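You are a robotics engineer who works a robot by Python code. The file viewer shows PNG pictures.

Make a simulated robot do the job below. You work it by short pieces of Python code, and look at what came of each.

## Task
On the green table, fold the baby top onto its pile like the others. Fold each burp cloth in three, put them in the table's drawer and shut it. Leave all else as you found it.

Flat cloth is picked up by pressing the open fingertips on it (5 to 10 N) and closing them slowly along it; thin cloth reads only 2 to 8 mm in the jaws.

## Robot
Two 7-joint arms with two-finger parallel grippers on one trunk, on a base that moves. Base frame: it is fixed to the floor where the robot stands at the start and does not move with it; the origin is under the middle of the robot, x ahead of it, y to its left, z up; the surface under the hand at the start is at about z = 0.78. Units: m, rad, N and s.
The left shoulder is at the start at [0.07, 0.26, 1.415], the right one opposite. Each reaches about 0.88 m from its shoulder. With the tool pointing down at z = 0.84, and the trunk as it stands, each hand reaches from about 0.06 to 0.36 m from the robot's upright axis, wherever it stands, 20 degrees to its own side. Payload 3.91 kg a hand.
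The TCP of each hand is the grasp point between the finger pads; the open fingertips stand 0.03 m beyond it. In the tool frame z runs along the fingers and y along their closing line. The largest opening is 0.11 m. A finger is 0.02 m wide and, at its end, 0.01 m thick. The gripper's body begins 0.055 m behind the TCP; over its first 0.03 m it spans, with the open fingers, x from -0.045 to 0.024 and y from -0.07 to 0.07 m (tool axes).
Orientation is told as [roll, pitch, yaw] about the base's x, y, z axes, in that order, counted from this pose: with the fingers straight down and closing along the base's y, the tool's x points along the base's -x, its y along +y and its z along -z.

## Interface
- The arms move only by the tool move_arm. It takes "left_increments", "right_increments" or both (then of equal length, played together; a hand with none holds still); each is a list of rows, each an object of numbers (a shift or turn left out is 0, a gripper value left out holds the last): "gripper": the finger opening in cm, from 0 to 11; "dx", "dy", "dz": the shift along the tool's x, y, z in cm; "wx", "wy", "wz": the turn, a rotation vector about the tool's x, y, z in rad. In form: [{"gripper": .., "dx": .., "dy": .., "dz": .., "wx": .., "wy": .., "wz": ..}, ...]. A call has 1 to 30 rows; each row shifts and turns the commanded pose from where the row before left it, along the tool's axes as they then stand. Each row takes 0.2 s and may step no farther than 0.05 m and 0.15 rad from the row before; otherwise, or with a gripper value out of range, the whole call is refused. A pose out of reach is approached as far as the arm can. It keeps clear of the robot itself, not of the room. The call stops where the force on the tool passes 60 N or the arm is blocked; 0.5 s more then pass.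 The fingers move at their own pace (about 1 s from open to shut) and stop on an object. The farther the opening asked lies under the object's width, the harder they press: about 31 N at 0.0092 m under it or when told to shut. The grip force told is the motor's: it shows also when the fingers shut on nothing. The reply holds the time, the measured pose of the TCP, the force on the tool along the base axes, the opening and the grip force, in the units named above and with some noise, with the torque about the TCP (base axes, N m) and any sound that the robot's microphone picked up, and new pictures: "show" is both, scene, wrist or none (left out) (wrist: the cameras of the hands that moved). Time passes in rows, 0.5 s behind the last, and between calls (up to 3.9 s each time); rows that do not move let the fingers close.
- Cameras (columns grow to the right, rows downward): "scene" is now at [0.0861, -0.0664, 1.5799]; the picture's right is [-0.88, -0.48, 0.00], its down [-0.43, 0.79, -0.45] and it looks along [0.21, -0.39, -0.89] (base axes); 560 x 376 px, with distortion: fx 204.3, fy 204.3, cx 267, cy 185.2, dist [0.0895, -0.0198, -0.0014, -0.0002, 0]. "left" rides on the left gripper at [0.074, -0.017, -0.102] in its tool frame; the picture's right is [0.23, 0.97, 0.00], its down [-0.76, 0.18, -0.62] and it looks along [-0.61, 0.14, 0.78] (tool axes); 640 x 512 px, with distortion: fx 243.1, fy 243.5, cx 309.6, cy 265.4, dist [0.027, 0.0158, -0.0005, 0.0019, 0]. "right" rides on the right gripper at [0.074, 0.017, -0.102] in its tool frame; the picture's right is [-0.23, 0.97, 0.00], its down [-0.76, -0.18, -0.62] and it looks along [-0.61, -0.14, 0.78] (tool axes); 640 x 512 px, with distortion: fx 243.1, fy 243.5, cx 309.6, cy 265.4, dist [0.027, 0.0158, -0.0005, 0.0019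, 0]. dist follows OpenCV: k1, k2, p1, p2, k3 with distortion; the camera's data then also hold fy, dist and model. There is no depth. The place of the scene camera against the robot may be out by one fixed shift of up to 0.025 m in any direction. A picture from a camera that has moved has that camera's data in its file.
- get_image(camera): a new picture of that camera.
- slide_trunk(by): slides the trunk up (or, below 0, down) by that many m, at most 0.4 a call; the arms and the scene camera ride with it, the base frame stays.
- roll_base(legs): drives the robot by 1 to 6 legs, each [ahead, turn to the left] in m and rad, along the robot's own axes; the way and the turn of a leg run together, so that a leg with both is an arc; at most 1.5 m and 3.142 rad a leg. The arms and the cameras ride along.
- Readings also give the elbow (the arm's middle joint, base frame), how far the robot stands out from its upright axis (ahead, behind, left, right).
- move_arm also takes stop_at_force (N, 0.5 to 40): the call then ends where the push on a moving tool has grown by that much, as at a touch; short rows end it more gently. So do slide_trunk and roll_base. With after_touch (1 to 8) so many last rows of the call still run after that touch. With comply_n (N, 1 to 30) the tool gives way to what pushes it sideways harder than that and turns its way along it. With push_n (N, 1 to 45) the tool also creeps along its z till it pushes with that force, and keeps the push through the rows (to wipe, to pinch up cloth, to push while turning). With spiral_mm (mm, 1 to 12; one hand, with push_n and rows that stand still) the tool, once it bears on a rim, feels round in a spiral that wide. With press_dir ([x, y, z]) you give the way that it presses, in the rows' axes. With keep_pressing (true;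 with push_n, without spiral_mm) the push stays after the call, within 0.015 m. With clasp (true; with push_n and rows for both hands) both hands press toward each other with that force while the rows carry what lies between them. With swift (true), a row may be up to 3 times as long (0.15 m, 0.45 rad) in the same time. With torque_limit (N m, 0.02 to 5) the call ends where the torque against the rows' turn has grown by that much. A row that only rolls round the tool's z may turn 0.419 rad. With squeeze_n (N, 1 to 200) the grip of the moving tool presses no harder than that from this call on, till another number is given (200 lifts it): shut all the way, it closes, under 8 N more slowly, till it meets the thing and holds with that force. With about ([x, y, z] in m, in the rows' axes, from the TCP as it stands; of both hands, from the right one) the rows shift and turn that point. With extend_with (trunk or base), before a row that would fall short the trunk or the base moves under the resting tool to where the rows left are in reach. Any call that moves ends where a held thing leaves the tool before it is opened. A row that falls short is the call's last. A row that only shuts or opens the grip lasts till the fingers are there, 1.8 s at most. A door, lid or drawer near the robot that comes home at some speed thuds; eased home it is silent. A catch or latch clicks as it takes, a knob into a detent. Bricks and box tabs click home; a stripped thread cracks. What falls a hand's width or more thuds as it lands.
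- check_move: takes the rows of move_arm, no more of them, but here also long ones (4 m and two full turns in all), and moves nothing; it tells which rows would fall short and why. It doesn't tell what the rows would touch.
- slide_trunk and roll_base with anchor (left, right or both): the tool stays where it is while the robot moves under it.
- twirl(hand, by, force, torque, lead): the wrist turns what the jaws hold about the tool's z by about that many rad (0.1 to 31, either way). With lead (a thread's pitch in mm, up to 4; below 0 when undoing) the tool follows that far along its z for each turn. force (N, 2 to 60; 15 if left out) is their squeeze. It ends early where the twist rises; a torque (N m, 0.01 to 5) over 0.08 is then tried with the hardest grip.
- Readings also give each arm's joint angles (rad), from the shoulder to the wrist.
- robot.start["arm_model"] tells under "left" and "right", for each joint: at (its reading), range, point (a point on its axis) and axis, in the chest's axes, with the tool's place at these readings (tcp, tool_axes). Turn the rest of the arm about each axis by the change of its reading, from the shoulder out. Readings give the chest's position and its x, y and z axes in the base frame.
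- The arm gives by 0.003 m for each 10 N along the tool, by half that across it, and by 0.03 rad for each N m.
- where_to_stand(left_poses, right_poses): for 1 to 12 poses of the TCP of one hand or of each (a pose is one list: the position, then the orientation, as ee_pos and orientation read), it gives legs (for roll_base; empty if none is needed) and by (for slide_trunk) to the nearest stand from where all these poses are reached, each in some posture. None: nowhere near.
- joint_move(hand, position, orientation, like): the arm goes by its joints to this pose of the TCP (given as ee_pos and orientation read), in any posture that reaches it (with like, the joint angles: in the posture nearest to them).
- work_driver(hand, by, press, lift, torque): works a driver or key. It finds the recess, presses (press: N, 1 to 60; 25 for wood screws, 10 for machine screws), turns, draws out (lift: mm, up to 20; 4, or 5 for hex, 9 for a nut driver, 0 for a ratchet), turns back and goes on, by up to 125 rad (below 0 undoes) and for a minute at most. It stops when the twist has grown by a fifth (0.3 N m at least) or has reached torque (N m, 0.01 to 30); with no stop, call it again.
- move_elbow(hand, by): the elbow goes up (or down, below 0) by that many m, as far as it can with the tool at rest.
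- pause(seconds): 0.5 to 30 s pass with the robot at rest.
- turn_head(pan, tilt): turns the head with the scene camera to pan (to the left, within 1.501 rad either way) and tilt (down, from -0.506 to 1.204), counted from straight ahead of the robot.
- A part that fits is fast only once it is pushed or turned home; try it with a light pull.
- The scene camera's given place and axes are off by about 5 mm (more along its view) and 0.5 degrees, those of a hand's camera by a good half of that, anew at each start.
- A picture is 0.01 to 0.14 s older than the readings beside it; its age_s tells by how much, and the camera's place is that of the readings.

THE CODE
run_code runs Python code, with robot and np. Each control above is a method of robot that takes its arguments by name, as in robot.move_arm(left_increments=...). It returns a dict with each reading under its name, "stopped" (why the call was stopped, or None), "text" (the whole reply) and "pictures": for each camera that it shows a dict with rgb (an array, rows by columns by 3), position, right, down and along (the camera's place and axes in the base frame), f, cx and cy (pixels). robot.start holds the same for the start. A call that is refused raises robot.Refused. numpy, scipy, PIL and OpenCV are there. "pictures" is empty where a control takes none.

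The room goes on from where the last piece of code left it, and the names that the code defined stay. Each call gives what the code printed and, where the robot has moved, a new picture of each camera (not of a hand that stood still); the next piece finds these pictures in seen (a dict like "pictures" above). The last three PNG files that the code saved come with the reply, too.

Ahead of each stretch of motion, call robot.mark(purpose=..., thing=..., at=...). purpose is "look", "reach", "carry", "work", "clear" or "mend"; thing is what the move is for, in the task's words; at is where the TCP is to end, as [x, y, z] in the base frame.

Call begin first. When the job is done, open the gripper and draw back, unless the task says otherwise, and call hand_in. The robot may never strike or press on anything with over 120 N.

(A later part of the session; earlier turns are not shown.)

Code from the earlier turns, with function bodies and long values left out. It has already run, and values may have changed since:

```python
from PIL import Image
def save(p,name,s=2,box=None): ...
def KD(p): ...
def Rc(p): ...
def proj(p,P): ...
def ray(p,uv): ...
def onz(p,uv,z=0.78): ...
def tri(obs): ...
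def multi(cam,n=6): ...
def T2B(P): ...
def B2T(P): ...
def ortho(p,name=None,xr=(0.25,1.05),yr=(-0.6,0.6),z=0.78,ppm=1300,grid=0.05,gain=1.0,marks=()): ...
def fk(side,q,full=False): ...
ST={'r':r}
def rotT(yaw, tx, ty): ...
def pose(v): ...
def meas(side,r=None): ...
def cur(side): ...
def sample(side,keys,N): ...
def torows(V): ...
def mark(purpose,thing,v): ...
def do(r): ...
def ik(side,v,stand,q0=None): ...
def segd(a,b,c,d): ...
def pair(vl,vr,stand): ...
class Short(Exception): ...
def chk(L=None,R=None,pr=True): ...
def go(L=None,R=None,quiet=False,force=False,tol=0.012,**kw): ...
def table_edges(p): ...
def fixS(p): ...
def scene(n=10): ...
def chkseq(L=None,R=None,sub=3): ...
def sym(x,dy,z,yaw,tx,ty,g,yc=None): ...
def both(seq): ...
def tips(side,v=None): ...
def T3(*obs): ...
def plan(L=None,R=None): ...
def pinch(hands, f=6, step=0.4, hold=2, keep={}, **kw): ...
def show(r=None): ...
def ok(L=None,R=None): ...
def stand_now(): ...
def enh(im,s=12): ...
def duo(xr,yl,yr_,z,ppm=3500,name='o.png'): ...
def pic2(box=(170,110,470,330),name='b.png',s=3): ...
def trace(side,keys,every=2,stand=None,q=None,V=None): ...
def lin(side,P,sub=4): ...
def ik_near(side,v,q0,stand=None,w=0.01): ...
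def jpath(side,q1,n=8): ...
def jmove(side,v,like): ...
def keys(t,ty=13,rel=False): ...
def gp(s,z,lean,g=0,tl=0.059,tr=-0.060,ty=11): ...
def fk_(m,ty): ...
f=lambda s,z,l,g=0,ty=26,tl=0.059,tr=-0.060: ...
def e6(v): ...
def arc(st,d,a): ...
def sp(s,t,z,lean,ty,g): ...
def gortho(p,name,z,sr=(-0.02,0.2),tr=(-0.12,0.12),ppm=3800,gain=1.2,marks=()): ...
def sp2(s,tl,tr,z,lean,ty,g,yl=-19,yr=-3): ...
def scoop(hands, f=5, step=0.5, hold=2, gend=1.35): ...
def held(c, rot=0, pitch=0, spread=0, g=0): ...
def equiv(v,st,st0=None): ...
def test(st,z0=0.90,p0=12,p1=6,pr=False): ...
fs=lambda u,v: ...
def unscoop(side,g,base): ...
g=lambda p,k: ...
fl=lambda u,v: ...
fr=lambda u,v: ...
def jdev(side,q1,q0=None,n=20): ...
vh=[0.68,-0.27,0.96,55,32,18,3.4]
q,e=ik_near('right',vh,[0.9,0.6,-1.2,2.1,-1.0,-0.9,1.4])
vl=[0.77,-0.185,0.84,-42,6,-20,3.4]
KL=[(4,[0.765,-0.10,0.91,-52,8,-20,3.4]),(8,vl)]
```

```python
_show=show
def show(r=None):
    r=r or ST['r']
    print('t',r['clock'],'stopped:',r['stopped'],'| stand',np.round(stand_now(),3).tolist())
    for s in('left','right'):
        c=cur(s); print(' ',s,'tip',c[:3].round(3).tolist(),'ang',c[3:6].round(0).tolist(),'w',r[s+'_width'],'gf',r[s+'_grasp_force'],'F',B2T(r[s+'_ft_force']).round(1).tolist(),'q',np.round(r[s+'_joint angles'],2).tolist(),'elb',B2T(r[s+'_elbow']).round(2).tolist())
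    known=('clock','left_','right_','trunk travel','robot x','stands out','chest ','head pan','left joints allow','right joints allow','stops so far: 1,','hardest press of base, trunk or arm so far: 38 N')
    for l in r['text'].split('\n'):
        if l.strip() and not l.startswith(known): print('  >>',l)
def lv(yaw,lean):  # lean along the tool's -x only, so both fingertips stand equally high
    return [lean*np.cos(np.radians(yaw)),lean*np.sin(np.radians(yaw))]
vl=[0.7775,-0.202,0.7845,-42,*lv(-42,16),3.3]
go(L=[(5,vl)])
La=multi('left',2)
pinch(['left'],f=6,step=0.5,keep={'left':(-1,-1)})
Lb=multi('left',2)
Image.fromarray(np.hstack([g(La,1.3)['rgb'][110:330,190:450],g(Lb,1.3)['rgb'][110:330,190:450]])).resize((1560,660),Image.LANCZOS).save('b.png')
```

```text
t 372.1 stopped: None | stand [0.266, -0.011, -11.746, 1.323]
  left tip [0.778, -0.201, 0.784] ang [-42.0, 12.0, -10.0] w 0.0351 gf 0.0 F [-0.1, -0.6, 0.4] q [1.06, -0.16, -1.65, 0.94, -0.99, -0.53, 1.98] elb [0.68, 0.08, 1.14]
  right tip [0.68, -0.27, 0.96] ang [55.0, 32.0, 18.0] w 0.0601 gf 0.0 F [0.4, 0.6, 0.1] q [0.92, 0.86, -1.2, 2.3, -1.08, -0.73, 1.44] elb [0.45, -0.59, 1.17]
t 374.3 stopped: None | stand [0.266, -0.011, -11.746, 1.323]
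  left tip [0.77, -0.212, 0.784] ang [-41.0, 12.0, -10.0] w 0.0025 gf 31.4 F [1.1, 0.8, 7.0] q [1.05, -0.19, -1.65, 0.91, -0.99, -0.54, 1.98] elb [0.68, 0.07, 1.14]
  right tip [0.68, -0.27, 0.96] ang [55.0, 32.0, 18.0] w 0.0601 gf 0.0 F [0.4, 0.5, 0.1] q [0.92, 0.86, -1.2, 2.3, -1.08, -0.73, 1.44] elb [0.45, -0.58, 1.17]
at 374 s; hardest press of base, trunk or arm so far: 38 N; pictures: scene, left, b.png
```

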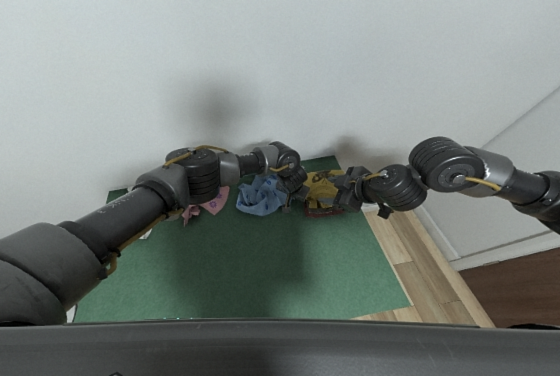

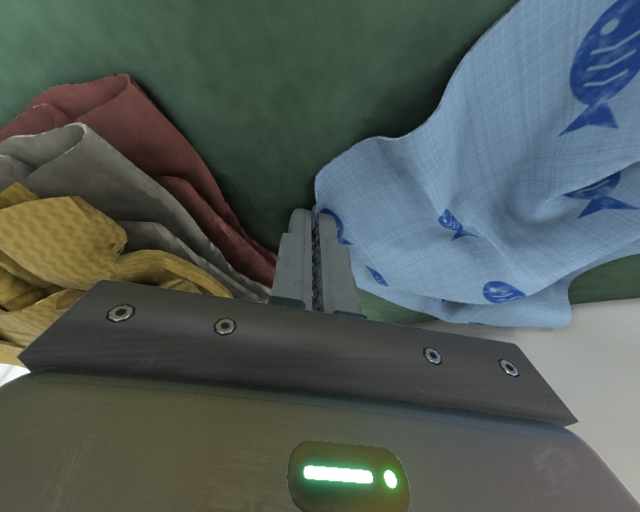

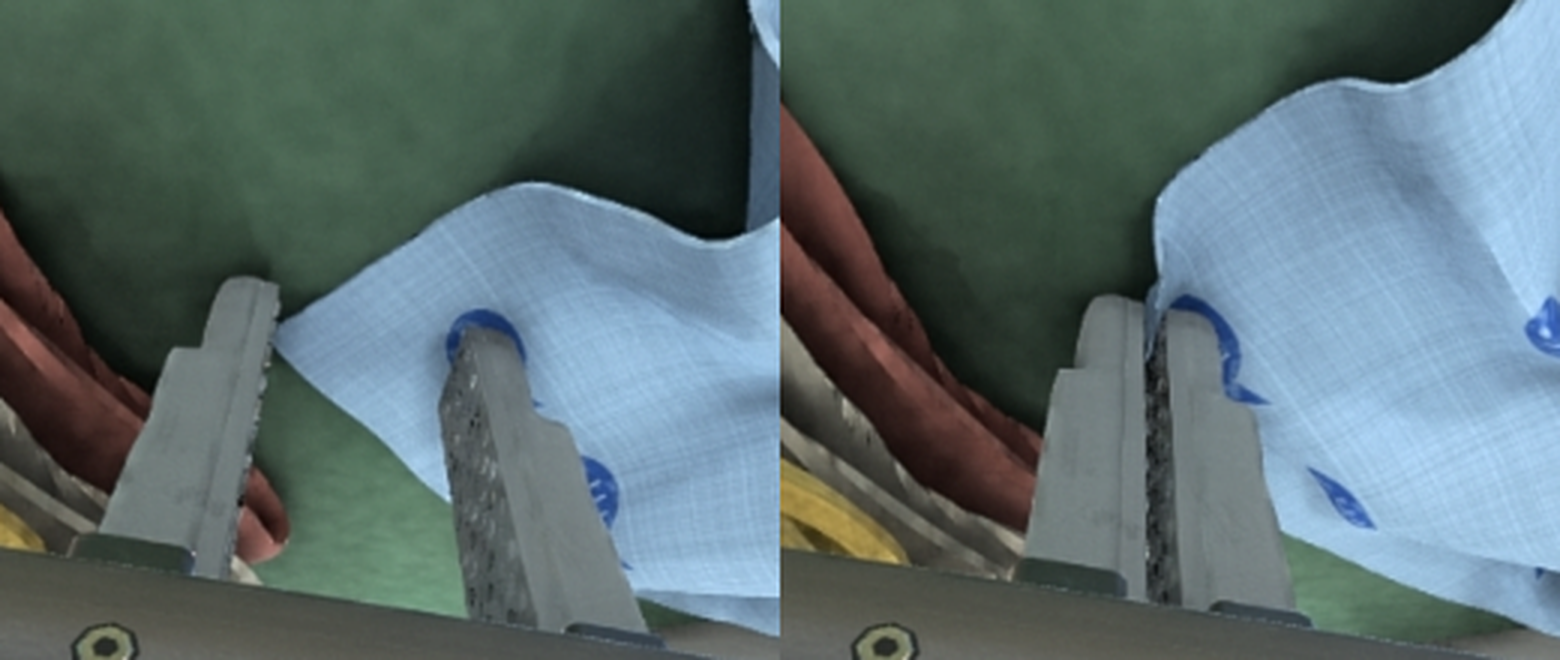

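```python
vl=[0.73,-0.11,0.94,-70,14,-24,0]
mark('work','burp cloth',[0.62,0.0,0.94,-60,14,-24])
KL=[(3,[0.762,-0.195,0.84,-48,12,-14,0]),(7,vl)]
if chk(KL):
    go(KL)
    do(robot.roll_base(legs=[[-0.12,0.205]]))
    S=scene(12); save(S,'s.png',5,box=(170,100,400,270)); L1,R1=pic2(box=(0,0,640,330),name='b.png',s=1.5)
```

```text
CHECK: every row is in reach
t 376.1 stopped: None | stand [0.266, -0.011, -11.746, 1.322]
  left tip [0.73, -0.109, 0.937] ang [-70.0, 14.0, -24.0] w 0.0024 gf 31.4 F [0.4, -0.6, -0.3] q [1.24, 0.28, -1.57, 1.94, -1.2, -0.65, 2.02] elb [0.75, 0.23, 1.2]
  right tip [0.68, -0.27, 0.96] ang [55.0, 32.0, 18.0] w 0.0601 gf 0.1 F [0.1, 0.2, 0.3] q [0.92, 0.86, -1.2, 2.3, -1.08, -0.73, 1.44] elb [0.45, -0.59, 1.17]
t 377.7 stopped: None | stand [0.148, -0.002, 0.115, 1.322]
  left tip [0.626, -0.002, 0.936] ang [-58.0, 18.0, -21.0] w 0.0025 gf 30.8 F [0.7, -0.9, -0.4] q [1.24, 0.28, -1.56, 1.94, -1.19, -0.65, 2.01] elb [0.57, 0.34, 1.2]
  right tip [0.61, -0.169, 0.959] ang [67.0, 28.0, 24.0] w 0.0601 gf 0.1 F [0.5, 0.5, -0.1] q [0.92, 0.86, -1.2, 2.3, -1.08, -0.73, 1.44] elb [0.44, -0.52, 1.17]
at 379 s; hardest press of base, trunk or arm so far: 38 N; pictures: scene, right, left, s.png, b.png
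```

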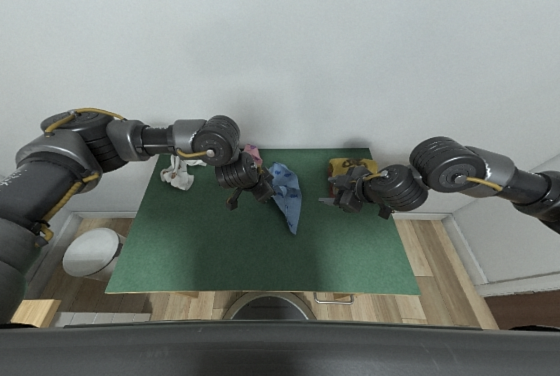

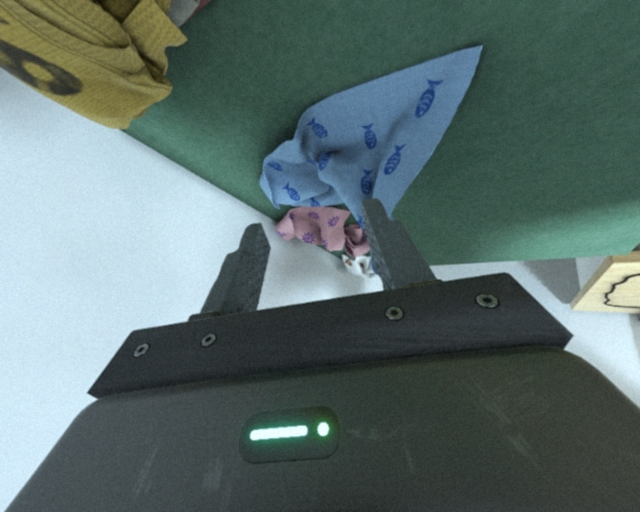

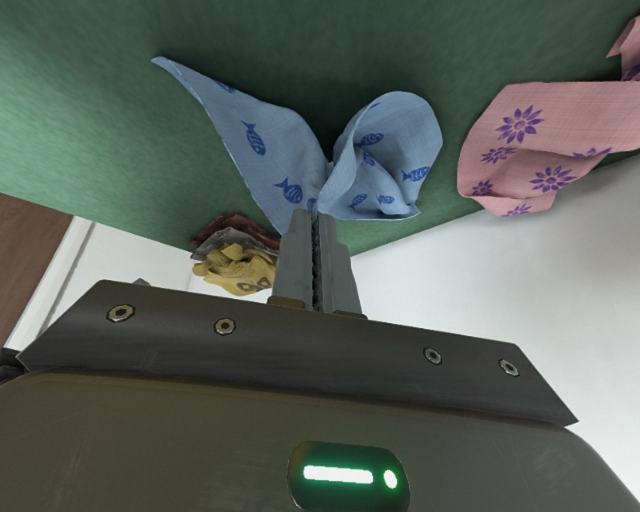

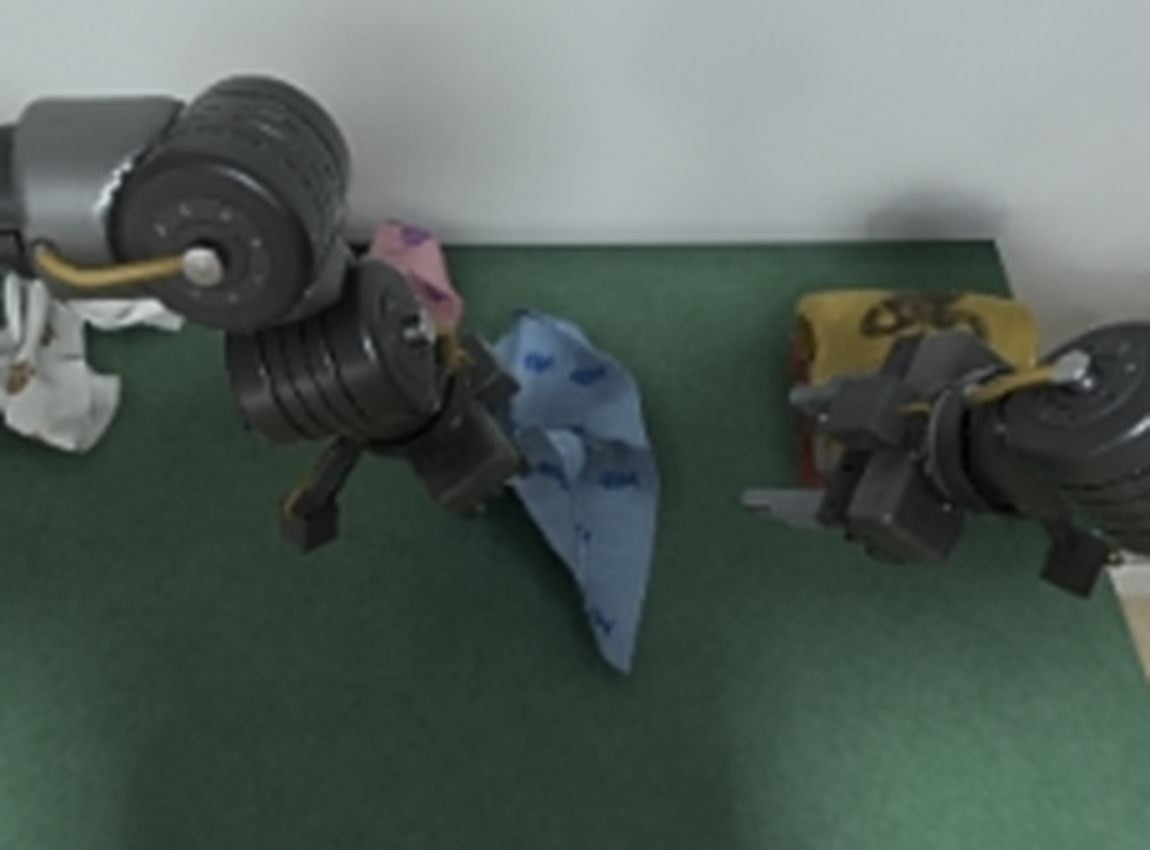

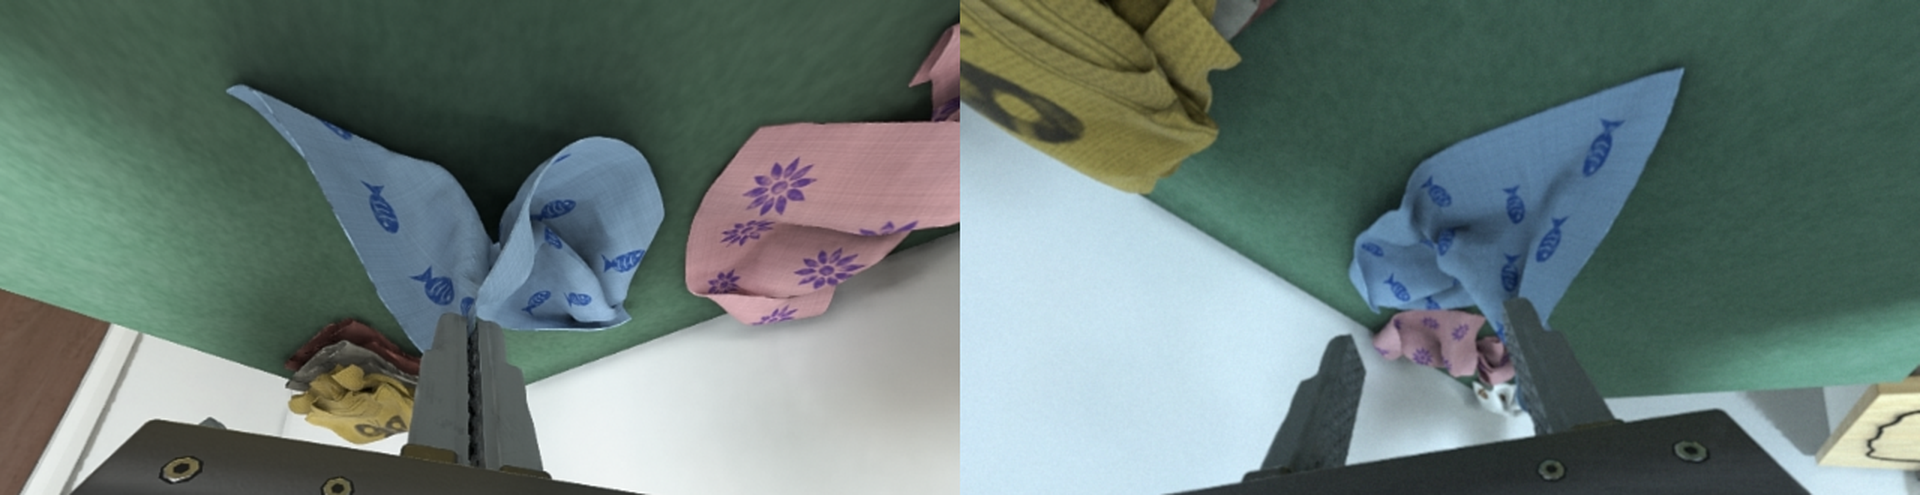

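```python
save(g(R1,1.4),'r.png',5,box=(250,30,500,240)); save(g(L1,1.3),'l.png',4,box=(140,40,460,260))
print('C',T3((L1,(151.5,60)),(R1,(482.5,45.5))),T3((L1,(151.5,60)),(R1,(482.5,45.5)),(S,(170+627/5,100+673/5))))
print('fish1',T3((L1,(225,86)),(R1,(427,97))),'fish2',T3((L1,(255,139)),(R1,(394,160))))
print('edge on table',B2T(onz(R1,np.array([[440,56],[380,78],[310,108],[293,139]]),0.781)).round(3).tolist())
```

```text
C (array([ 0.525, -0.089,  0.787]), [[0.8, 0.7], [1.0, -0.5]]) (array([ 0.525, -0.087,  0.786]), [[2.1, -2.8], [1.0, 2.7], [1.1, -0.0]])
fish1 (array([ 0.572, -0.066,  0.783]), [[-2.5, -2.7], [-2.8, 1.7]]) fish2 (array([ 0.604, -0.054,  0.832]), [[-0.4, -0.4], [-0.4, 0.3]])
edge on table [[0.553, -0.096, 0.781], [0.601, -0.108, 0.781], [0.677, -0.12, 0.781], [0.724, -0.097, 0.781]]
at 379 s; hardest press of base, trunk or arm so far: 38 N; pictures: r.png, l.png
```

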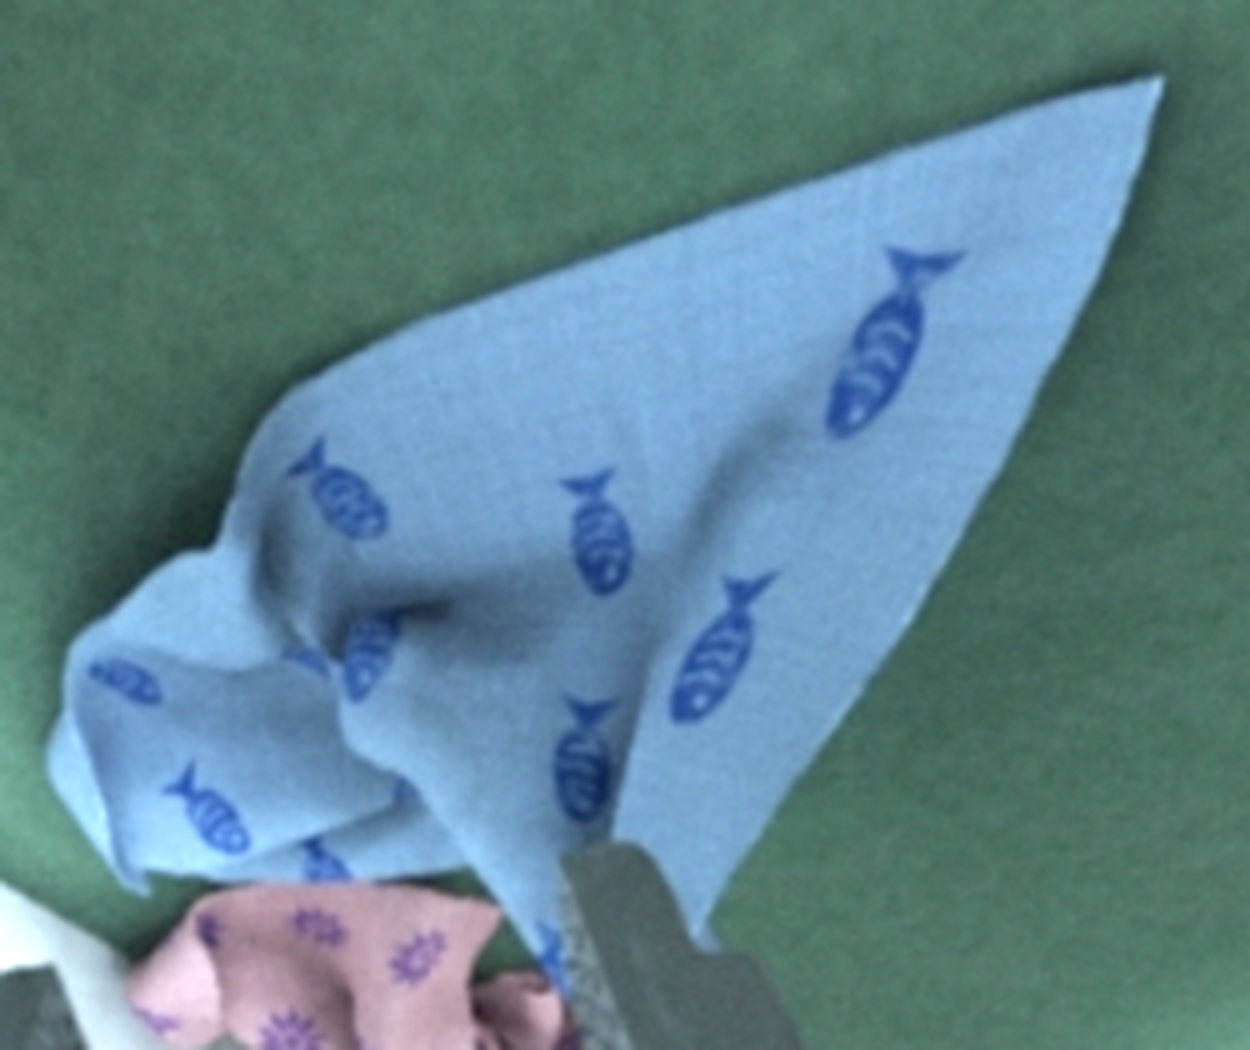

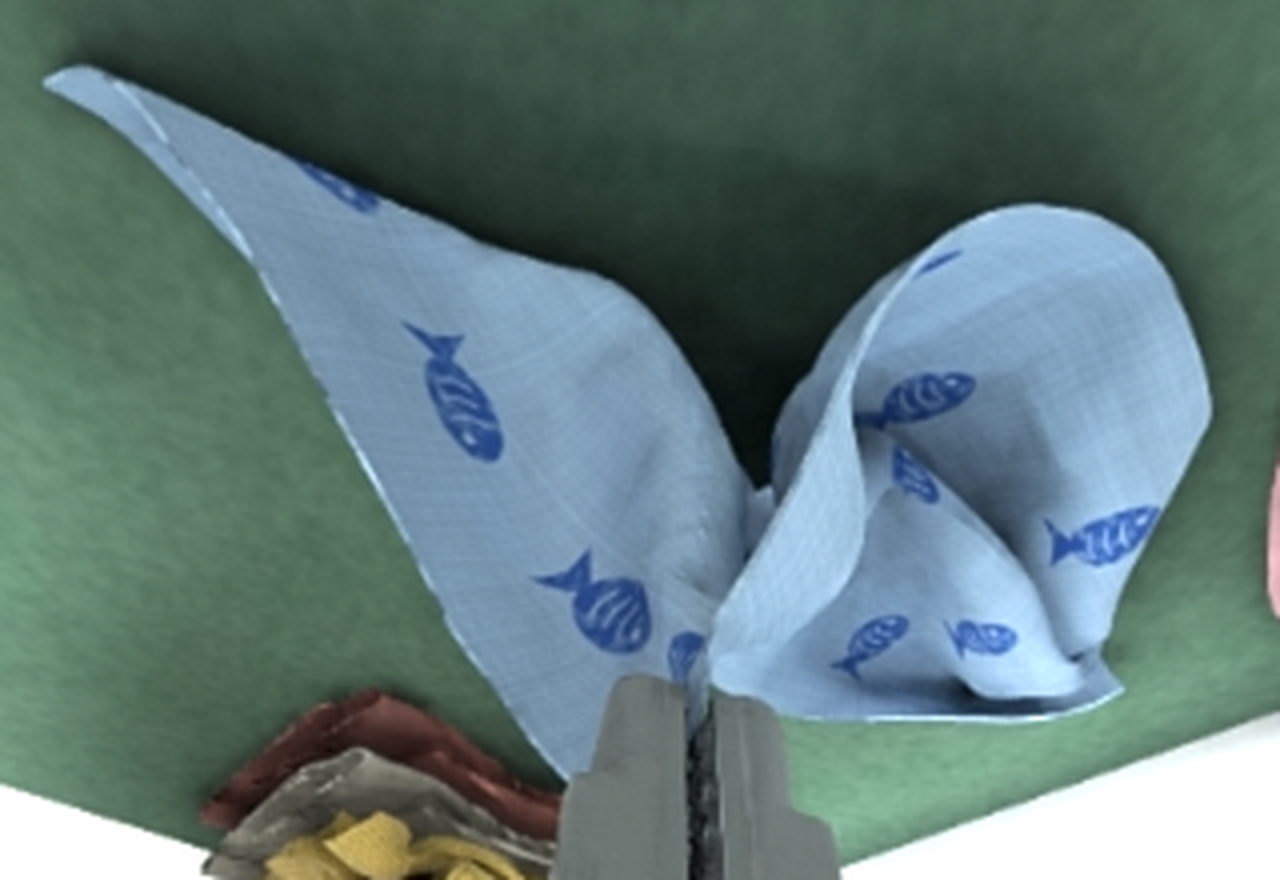

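```python
vl=[0.575,0.098,0.835,-85,6,-28,0]; vr=[0.535,-0.095,0.845,115,*lv(115,16),3.3]
KL=[(4,[0.61,0.045,0.90,-70,13,-24,0]),(9,vl)]; KR=[(4,[0.575,-0.15,0.92,90,12,20,4]),(9,vr)]
mark('reach','burp cloth',vr)
trace('right',KR,9); trace('left',KL,9)
if chk(KL,KR):
    go(KL,KR); L1,R1=pic2(box=(0,0,640,330),name='b.png',s=1.5)
    ortho(R1,'r.png',xr=(0.46,0.68),yr=(-0.16,0.06),z=0.783,ppm=3500,grid=0.02,gain=1.3,marks=tips('right'))
```

```text
0 [0.61, -0.17, 0.96] [67.0, 28.0, 24.0] [0.92, 0.84, -1.2, 2.28, -1.08, -0.72, 1.44] elb [0.44, -0.52, 1.17] err 0.000
9 [0.54, -0.1, 0.85] [114.0, -6.0, 15.0] [1.0, 0.46, -1.43, 1.87, -1.35, -0.36, 0.86] elb [0.52, -0.4, 1.14] err 0.000
0 [0.63, -0.0, 0.94] [-58.0, 18.0, -21.0] [1.24, 0.29, -1.56, 1.93, -1.18, -0.64, 1.99] elb [0.57, 0.34, 1.2] err 0.000
9 [0.57, 0.1, 0.84] [-85.0, 6.0, -28.0] [1.01, 0.64, -1.63, 1.89, -0.78, -0.39, 1.03] elb [0.49, 0.46, 1.15] err 0.000
CHECK: every row is in reach
t 381.2 stopped: None | stand [0.148, -0.002, 0.115, 1.323]
  left tip [0.573, 0.099, 0.836] ang [-85.0, 6.0, -28.0] w 0.0024 gf 31.1 F [0.4, -0.5, -0.5] q [1.0, 0.64, -1.61, 1.9, -0.79, -0.41, 1.02] elb [0.49, 0.46, 1.15]
  right tip [0.533, -0.095, 0.846] ang [115.0, -7.0, 15.0] w 0.0342 gf 0.0 F [-0.0, 0.6, 0.1] q [1.09, 0.46, -1.6, 1.88, -1.22, -0.31, 0.87] elb [0.54, -0.4, 1.16]
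at 381 s; hardest press of base, trunk or arm so far: 38 N; pictures: scene, right, left, b.png, r.png
```

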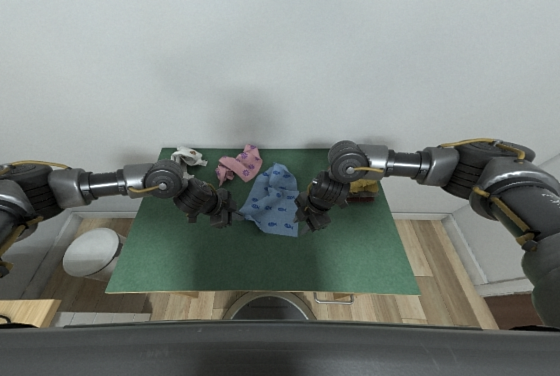

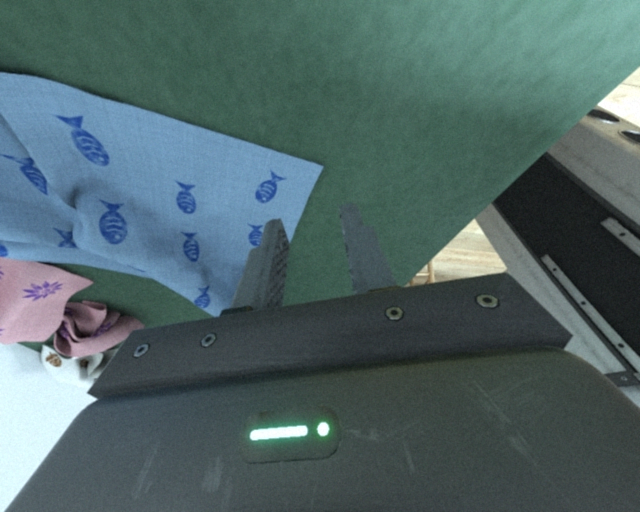

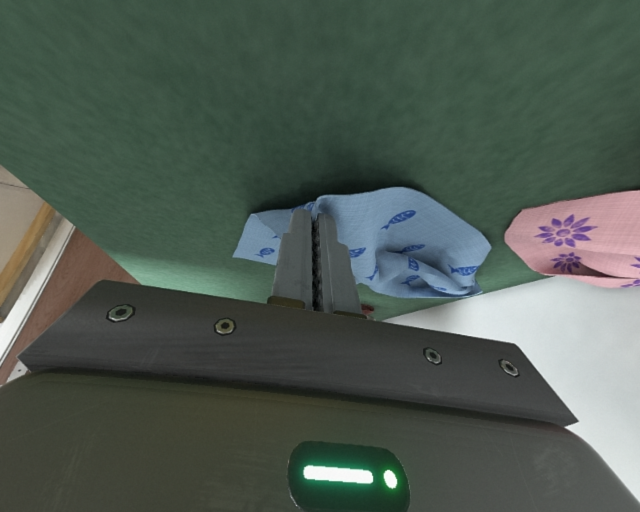

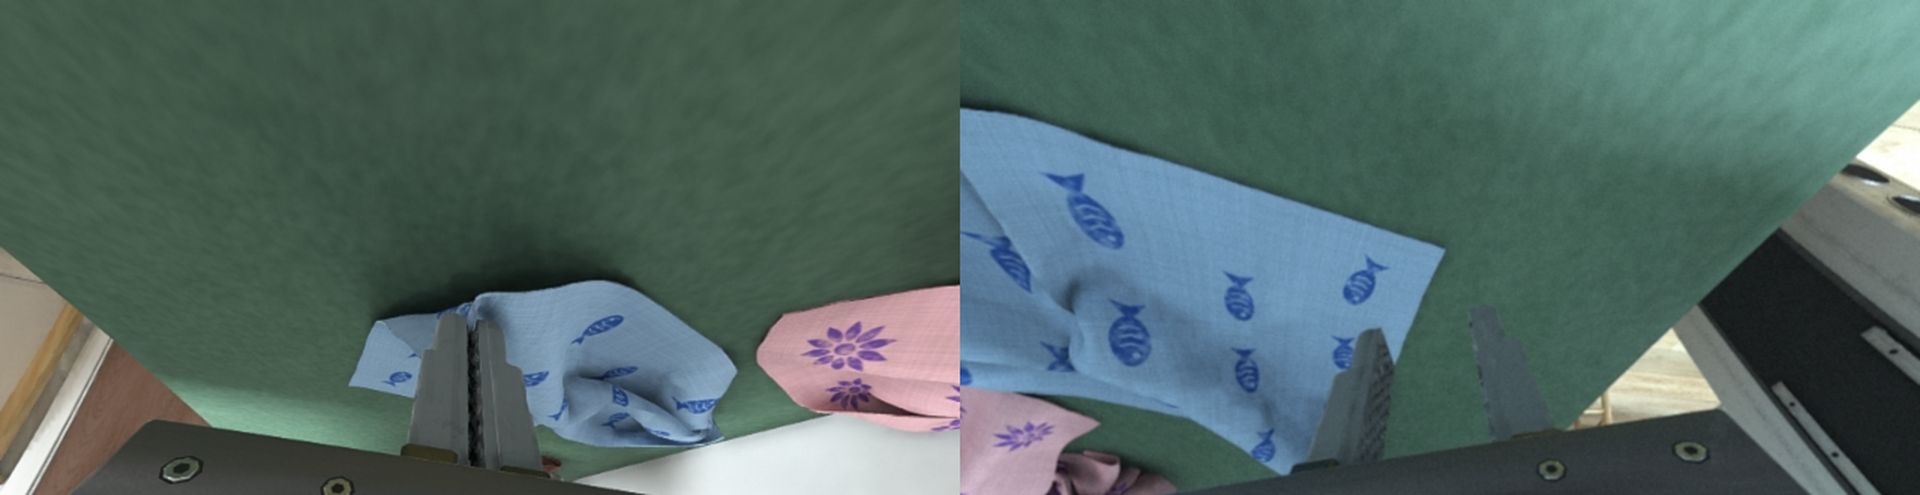

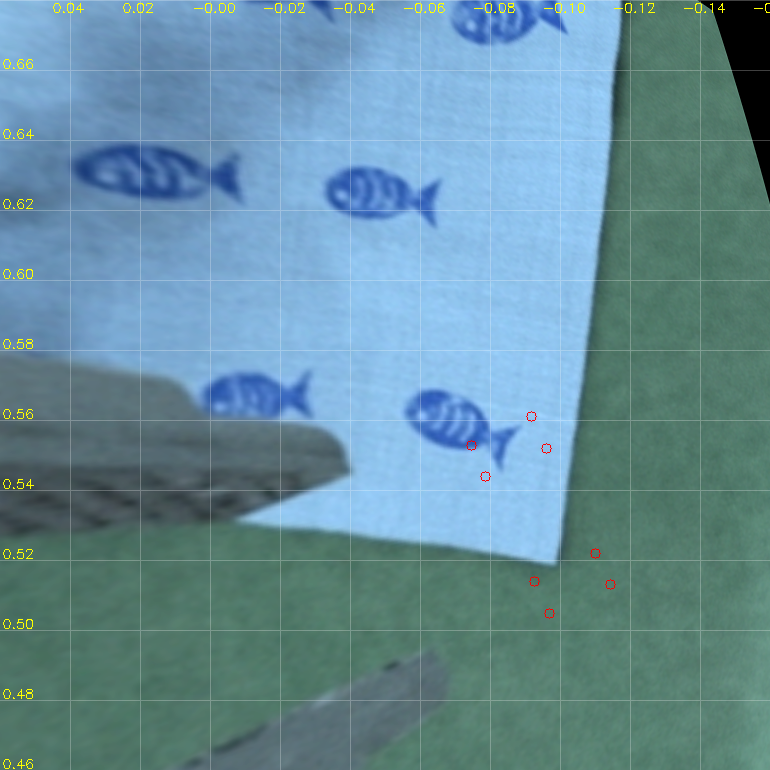

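```python
vr=[0.5335,-0.089,0.7845,122,*lv(122,14),3.3]
go(R=[(4,vr)],quiet=True)
Ra=multi('right',2)
pinch(['right'],f=6,step=0.5,keep={'right':(-1,-1)})
Rb=multi('right',2)
Image.fromarray(np.hstack([g(Ra,1.3)['rgb'][110:330,190:450],g(Rb,1.3)['rgb'][110:330,190:450]])).resize((1560,660),Image.LANCZOS).save('b.png')
st=stand_now()
for zc in (1.322,1.42):
  for v in ([0.55,0.095,1.25,-90,45,-40],[0.55,0.095,1.25,-90,20,-55],[0.55,0.095,1.25,-90,0,-70],[0.62,0.095,1.25,-90,20,-60]):
    q,e=ik_near('left',v,ST['r']['left_joint angles'],stand=(*st[:3],zc)); print(zc,v,q.round(2),round(e,3))
```

```text
t 384.6 stopped: None | stand [0.148, -0.002, 0.115, 1.323]
  left tip [0.573, 0.098, 0.836] ang [-85.0, 6.0, -28.0] w 0.0024 gf 30.9 F [0.1, -2.1, -1.0] q [1.0, 0.64, -1.61, 1.9, -0.79, -0.41, 1.02] elb [0.49, 0.46, 1.15]
  right tip [0.522, -0.095, 0.784] ang [122.0, -7.0, 12.0] w 0.0015 gf 31.3 F [1.9, 3.1, 6.8] q [1.0, 0.42, -1.67, 1.74, -1.14, -0.38, 0.64] elb [0.52, -0.38, 1.13]
1.322 [0.55, 0.095, 1.25, -90, 45, -40] [ 2.66  0.52 -2.57  2.51 -0.08 -0.31  1.6 ] 0.064
1.322 [0.55, 0.095, 1.25, -90, 20, -55] [ 2.49  0.83 -2.49  2.51 -0.04 -0.07  1.53] 0.005
1.322 [0.55, 0.095, 1.25, -90, 0, -70] [ 1.38  1.06 -1.17  2.33 -0.57  0.34  1.54] 0.0
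1.322 [0.62, 0.095, 1.25, -90, 20, -60] [ 1.5   0.98 -1.19  2.3  -0.74  0.04  1.43] 0.0
1.42 [0.55, 0.095, 1.25, -90, 45, -40] [ 2.    0.75 -2.38  2.51 -0.   -0.64  1.02] 0.066
1.42 [0.55, 0.095, 1.25, -90, 20, -55] [ 2.04  0.9  -2.37  2.51 -0.05 -0.27  1.21] 0.004
1.42 [0.55, 0.095, 1.25, -90, 0, -70] [ 1.17  1.06 -1.29  2.28 -0.5   0.27  1.26] 0.0
1.42 [0.62, 0.095, 1.25, -90, 20, -60] [ 1.26  0.99 -1.28  2.28 -0.59 -0.07  1.16] 0.0
at 385 s; hardest press of base, trunk or arm so far: 38 N; pictures: scene, right, b.png
```

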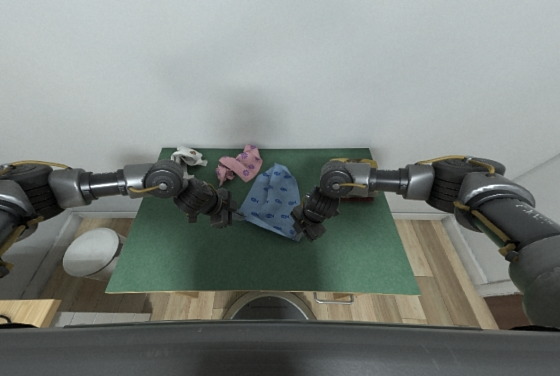

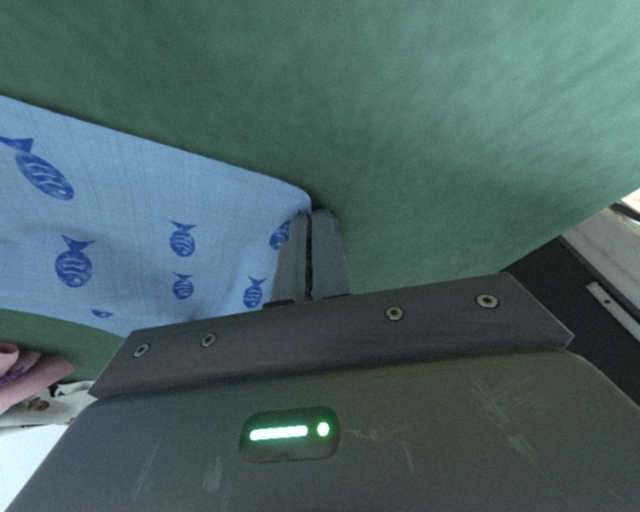

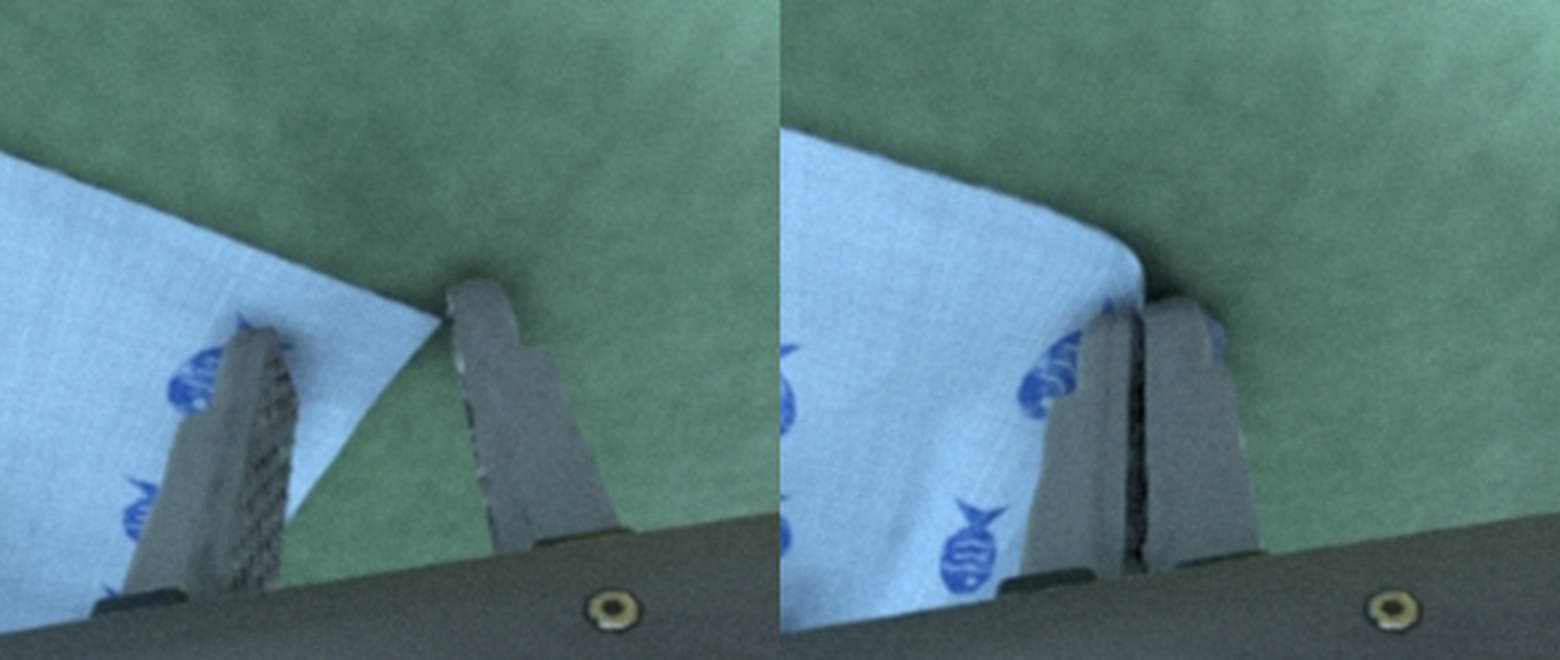

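```python
def two(x,z,tx,ty,w=0.195,yc=0.0,g=0,yaw=90):
    return [x,yc+w/2,z,-yaw,tx,-ty,g],[x,yc-w/2,z,yaw,tx,ty,g]
def K2(seq): return [(t,p[0]) for t,p in seq],[(t,p[1]) for t,p in seq]
a,b=two(0.58,0.93,10,38,w=0.192); a2,b2=two(0.60,1.05,12,48,w=0.192)
KL=[(2,[0.575,0.095,0.845,-86,7,-30,0]),(6,a),(10,a2)]; KR=[(2,[0.535,-0.09,0.82,113,-2,18,0]),(6,b),(10,b2)]
mark('work','burp cloth',a2)
if chk(KL,KR):
    go(KL,KR); L1,R1=pic2(box=(0,0,640,330),name='b.png',s=1.5); S=scene(8); save(S,'s.png',5,box=(170,80,400,250))
```

```text
CHECK: every row is in reach
t 387.7 stopped: None | stand [0.148, -0.002, 0.115, 1.322]
  left tip [0.601, 0.095, 1.05] ang [-90.0, 12.0, -47.0] w 0.0024 gf 31.0 F [0.7, -0.4, -0.8] q [1.23, 0.88, -1.4, 2.23, -0.76, -0.16, 1.16] elb [0.47, 0.53, 1.24]
  right tip [0.601, -0.096, 1.047] ang [90.0, 11.0, 48.0] w 0.0014 gf 30.8 F [-0.2, 1.0, -0.2] q [1.11, 0.87, -1.24, 2.22, -0.86, -0.14, 1.13] elb [0.46, -0.53, 1.21]
at 388 s; hardest press of base, trunk or arm so far: 38 N; pictures: scene, right, left, b.png, s.png
```

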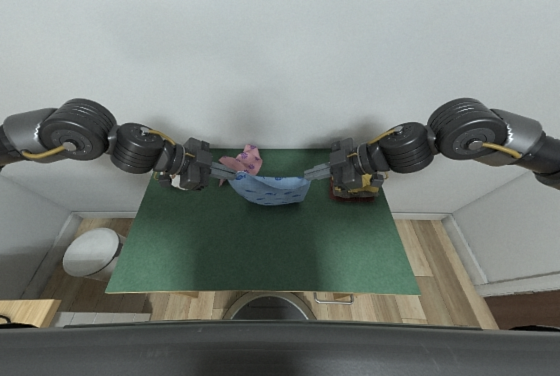

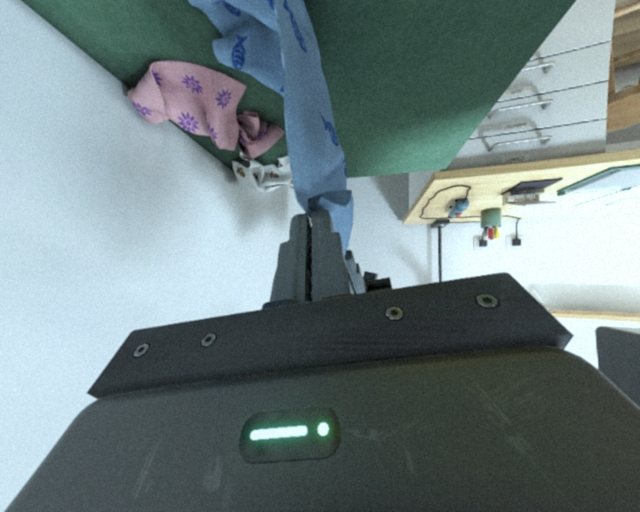

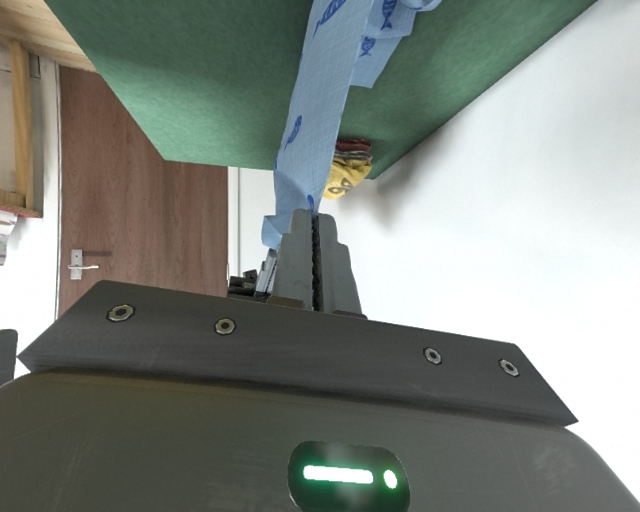

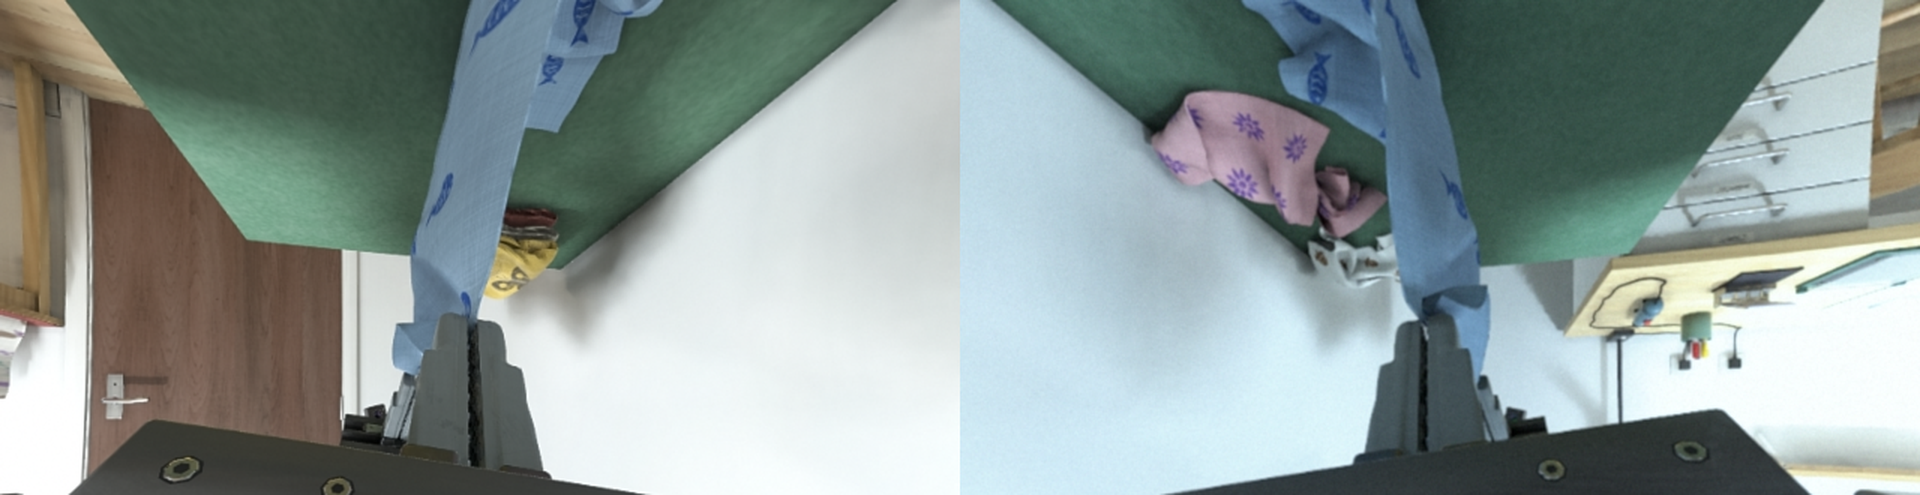

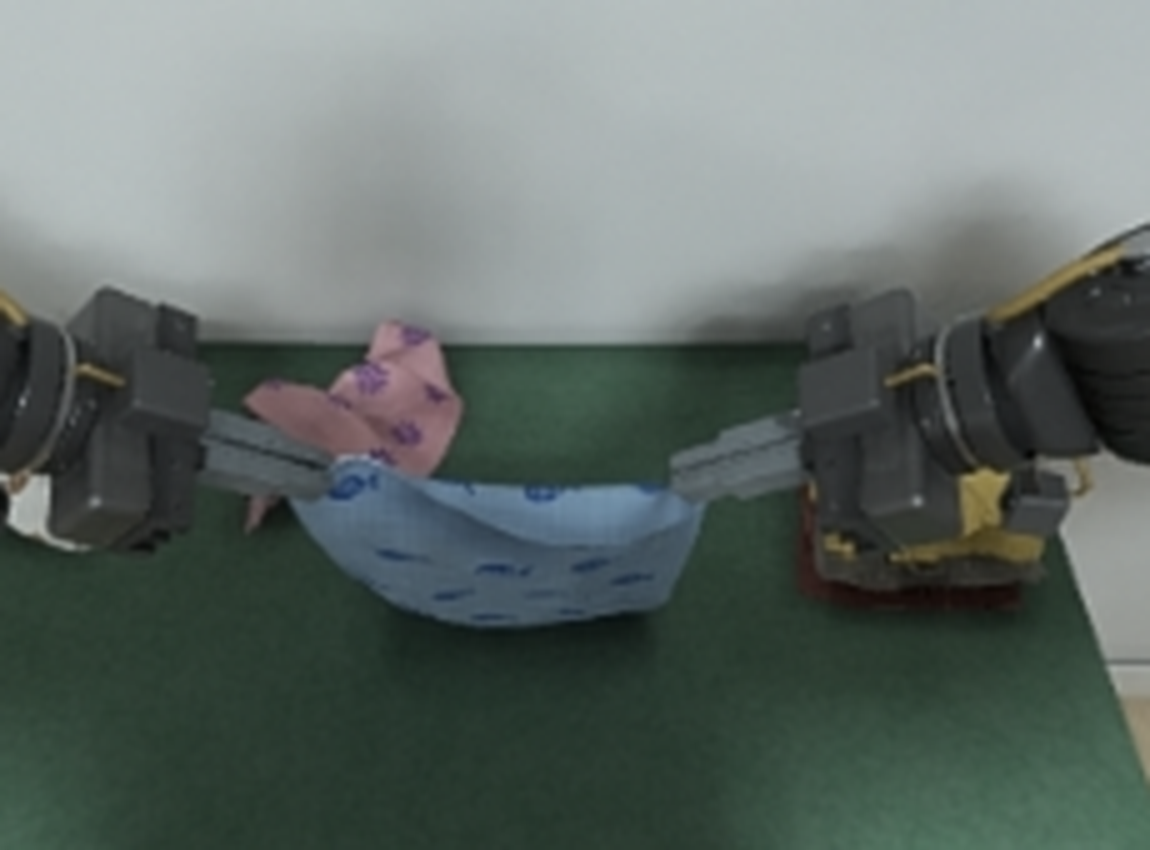

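```python
KL,KR=K2([(8,two(0.62,1.24,14,60,w=0.197))])
if chk(KL,KR):
    go(KL,KR); L1,R1=pic2(box=(0,0,640,330),name='b.png',s=1.5); S=scene(8); save(S,'s.png',5,box=(150,40,400,240))
```

```text
CHECK: every row is in reach
t 390.3 stopped: None | stand [0.148, -0.002, 0.115, 1.324]
  left tip [0.619, 0.099, 1.24] ang [-90.0, 14.0, -60.0] w 0.0024 gf 31.0 F [1.5, -0.4, -0.7] q [1.5, 0.97, -1.22, 2.25, -0.74, 0.15, 1.43] elb [0.46, 0.56, 1.32]
  right tip [0.619, -0.099, 1.24] ang [90.0, 14.0, 60.0] w 0.0014 gf 31.0 F [-0.1, 0.5, -0.5] q [1.39, 0.96, -1.05, 2.26, -0.84, 0.14, 1.43] elb [0.46, -0.55, 1.29]
at 393 s; hardest press of base, trunk or arm so far: 38 N; pictures: scene, right, left, b.png, s.png
```

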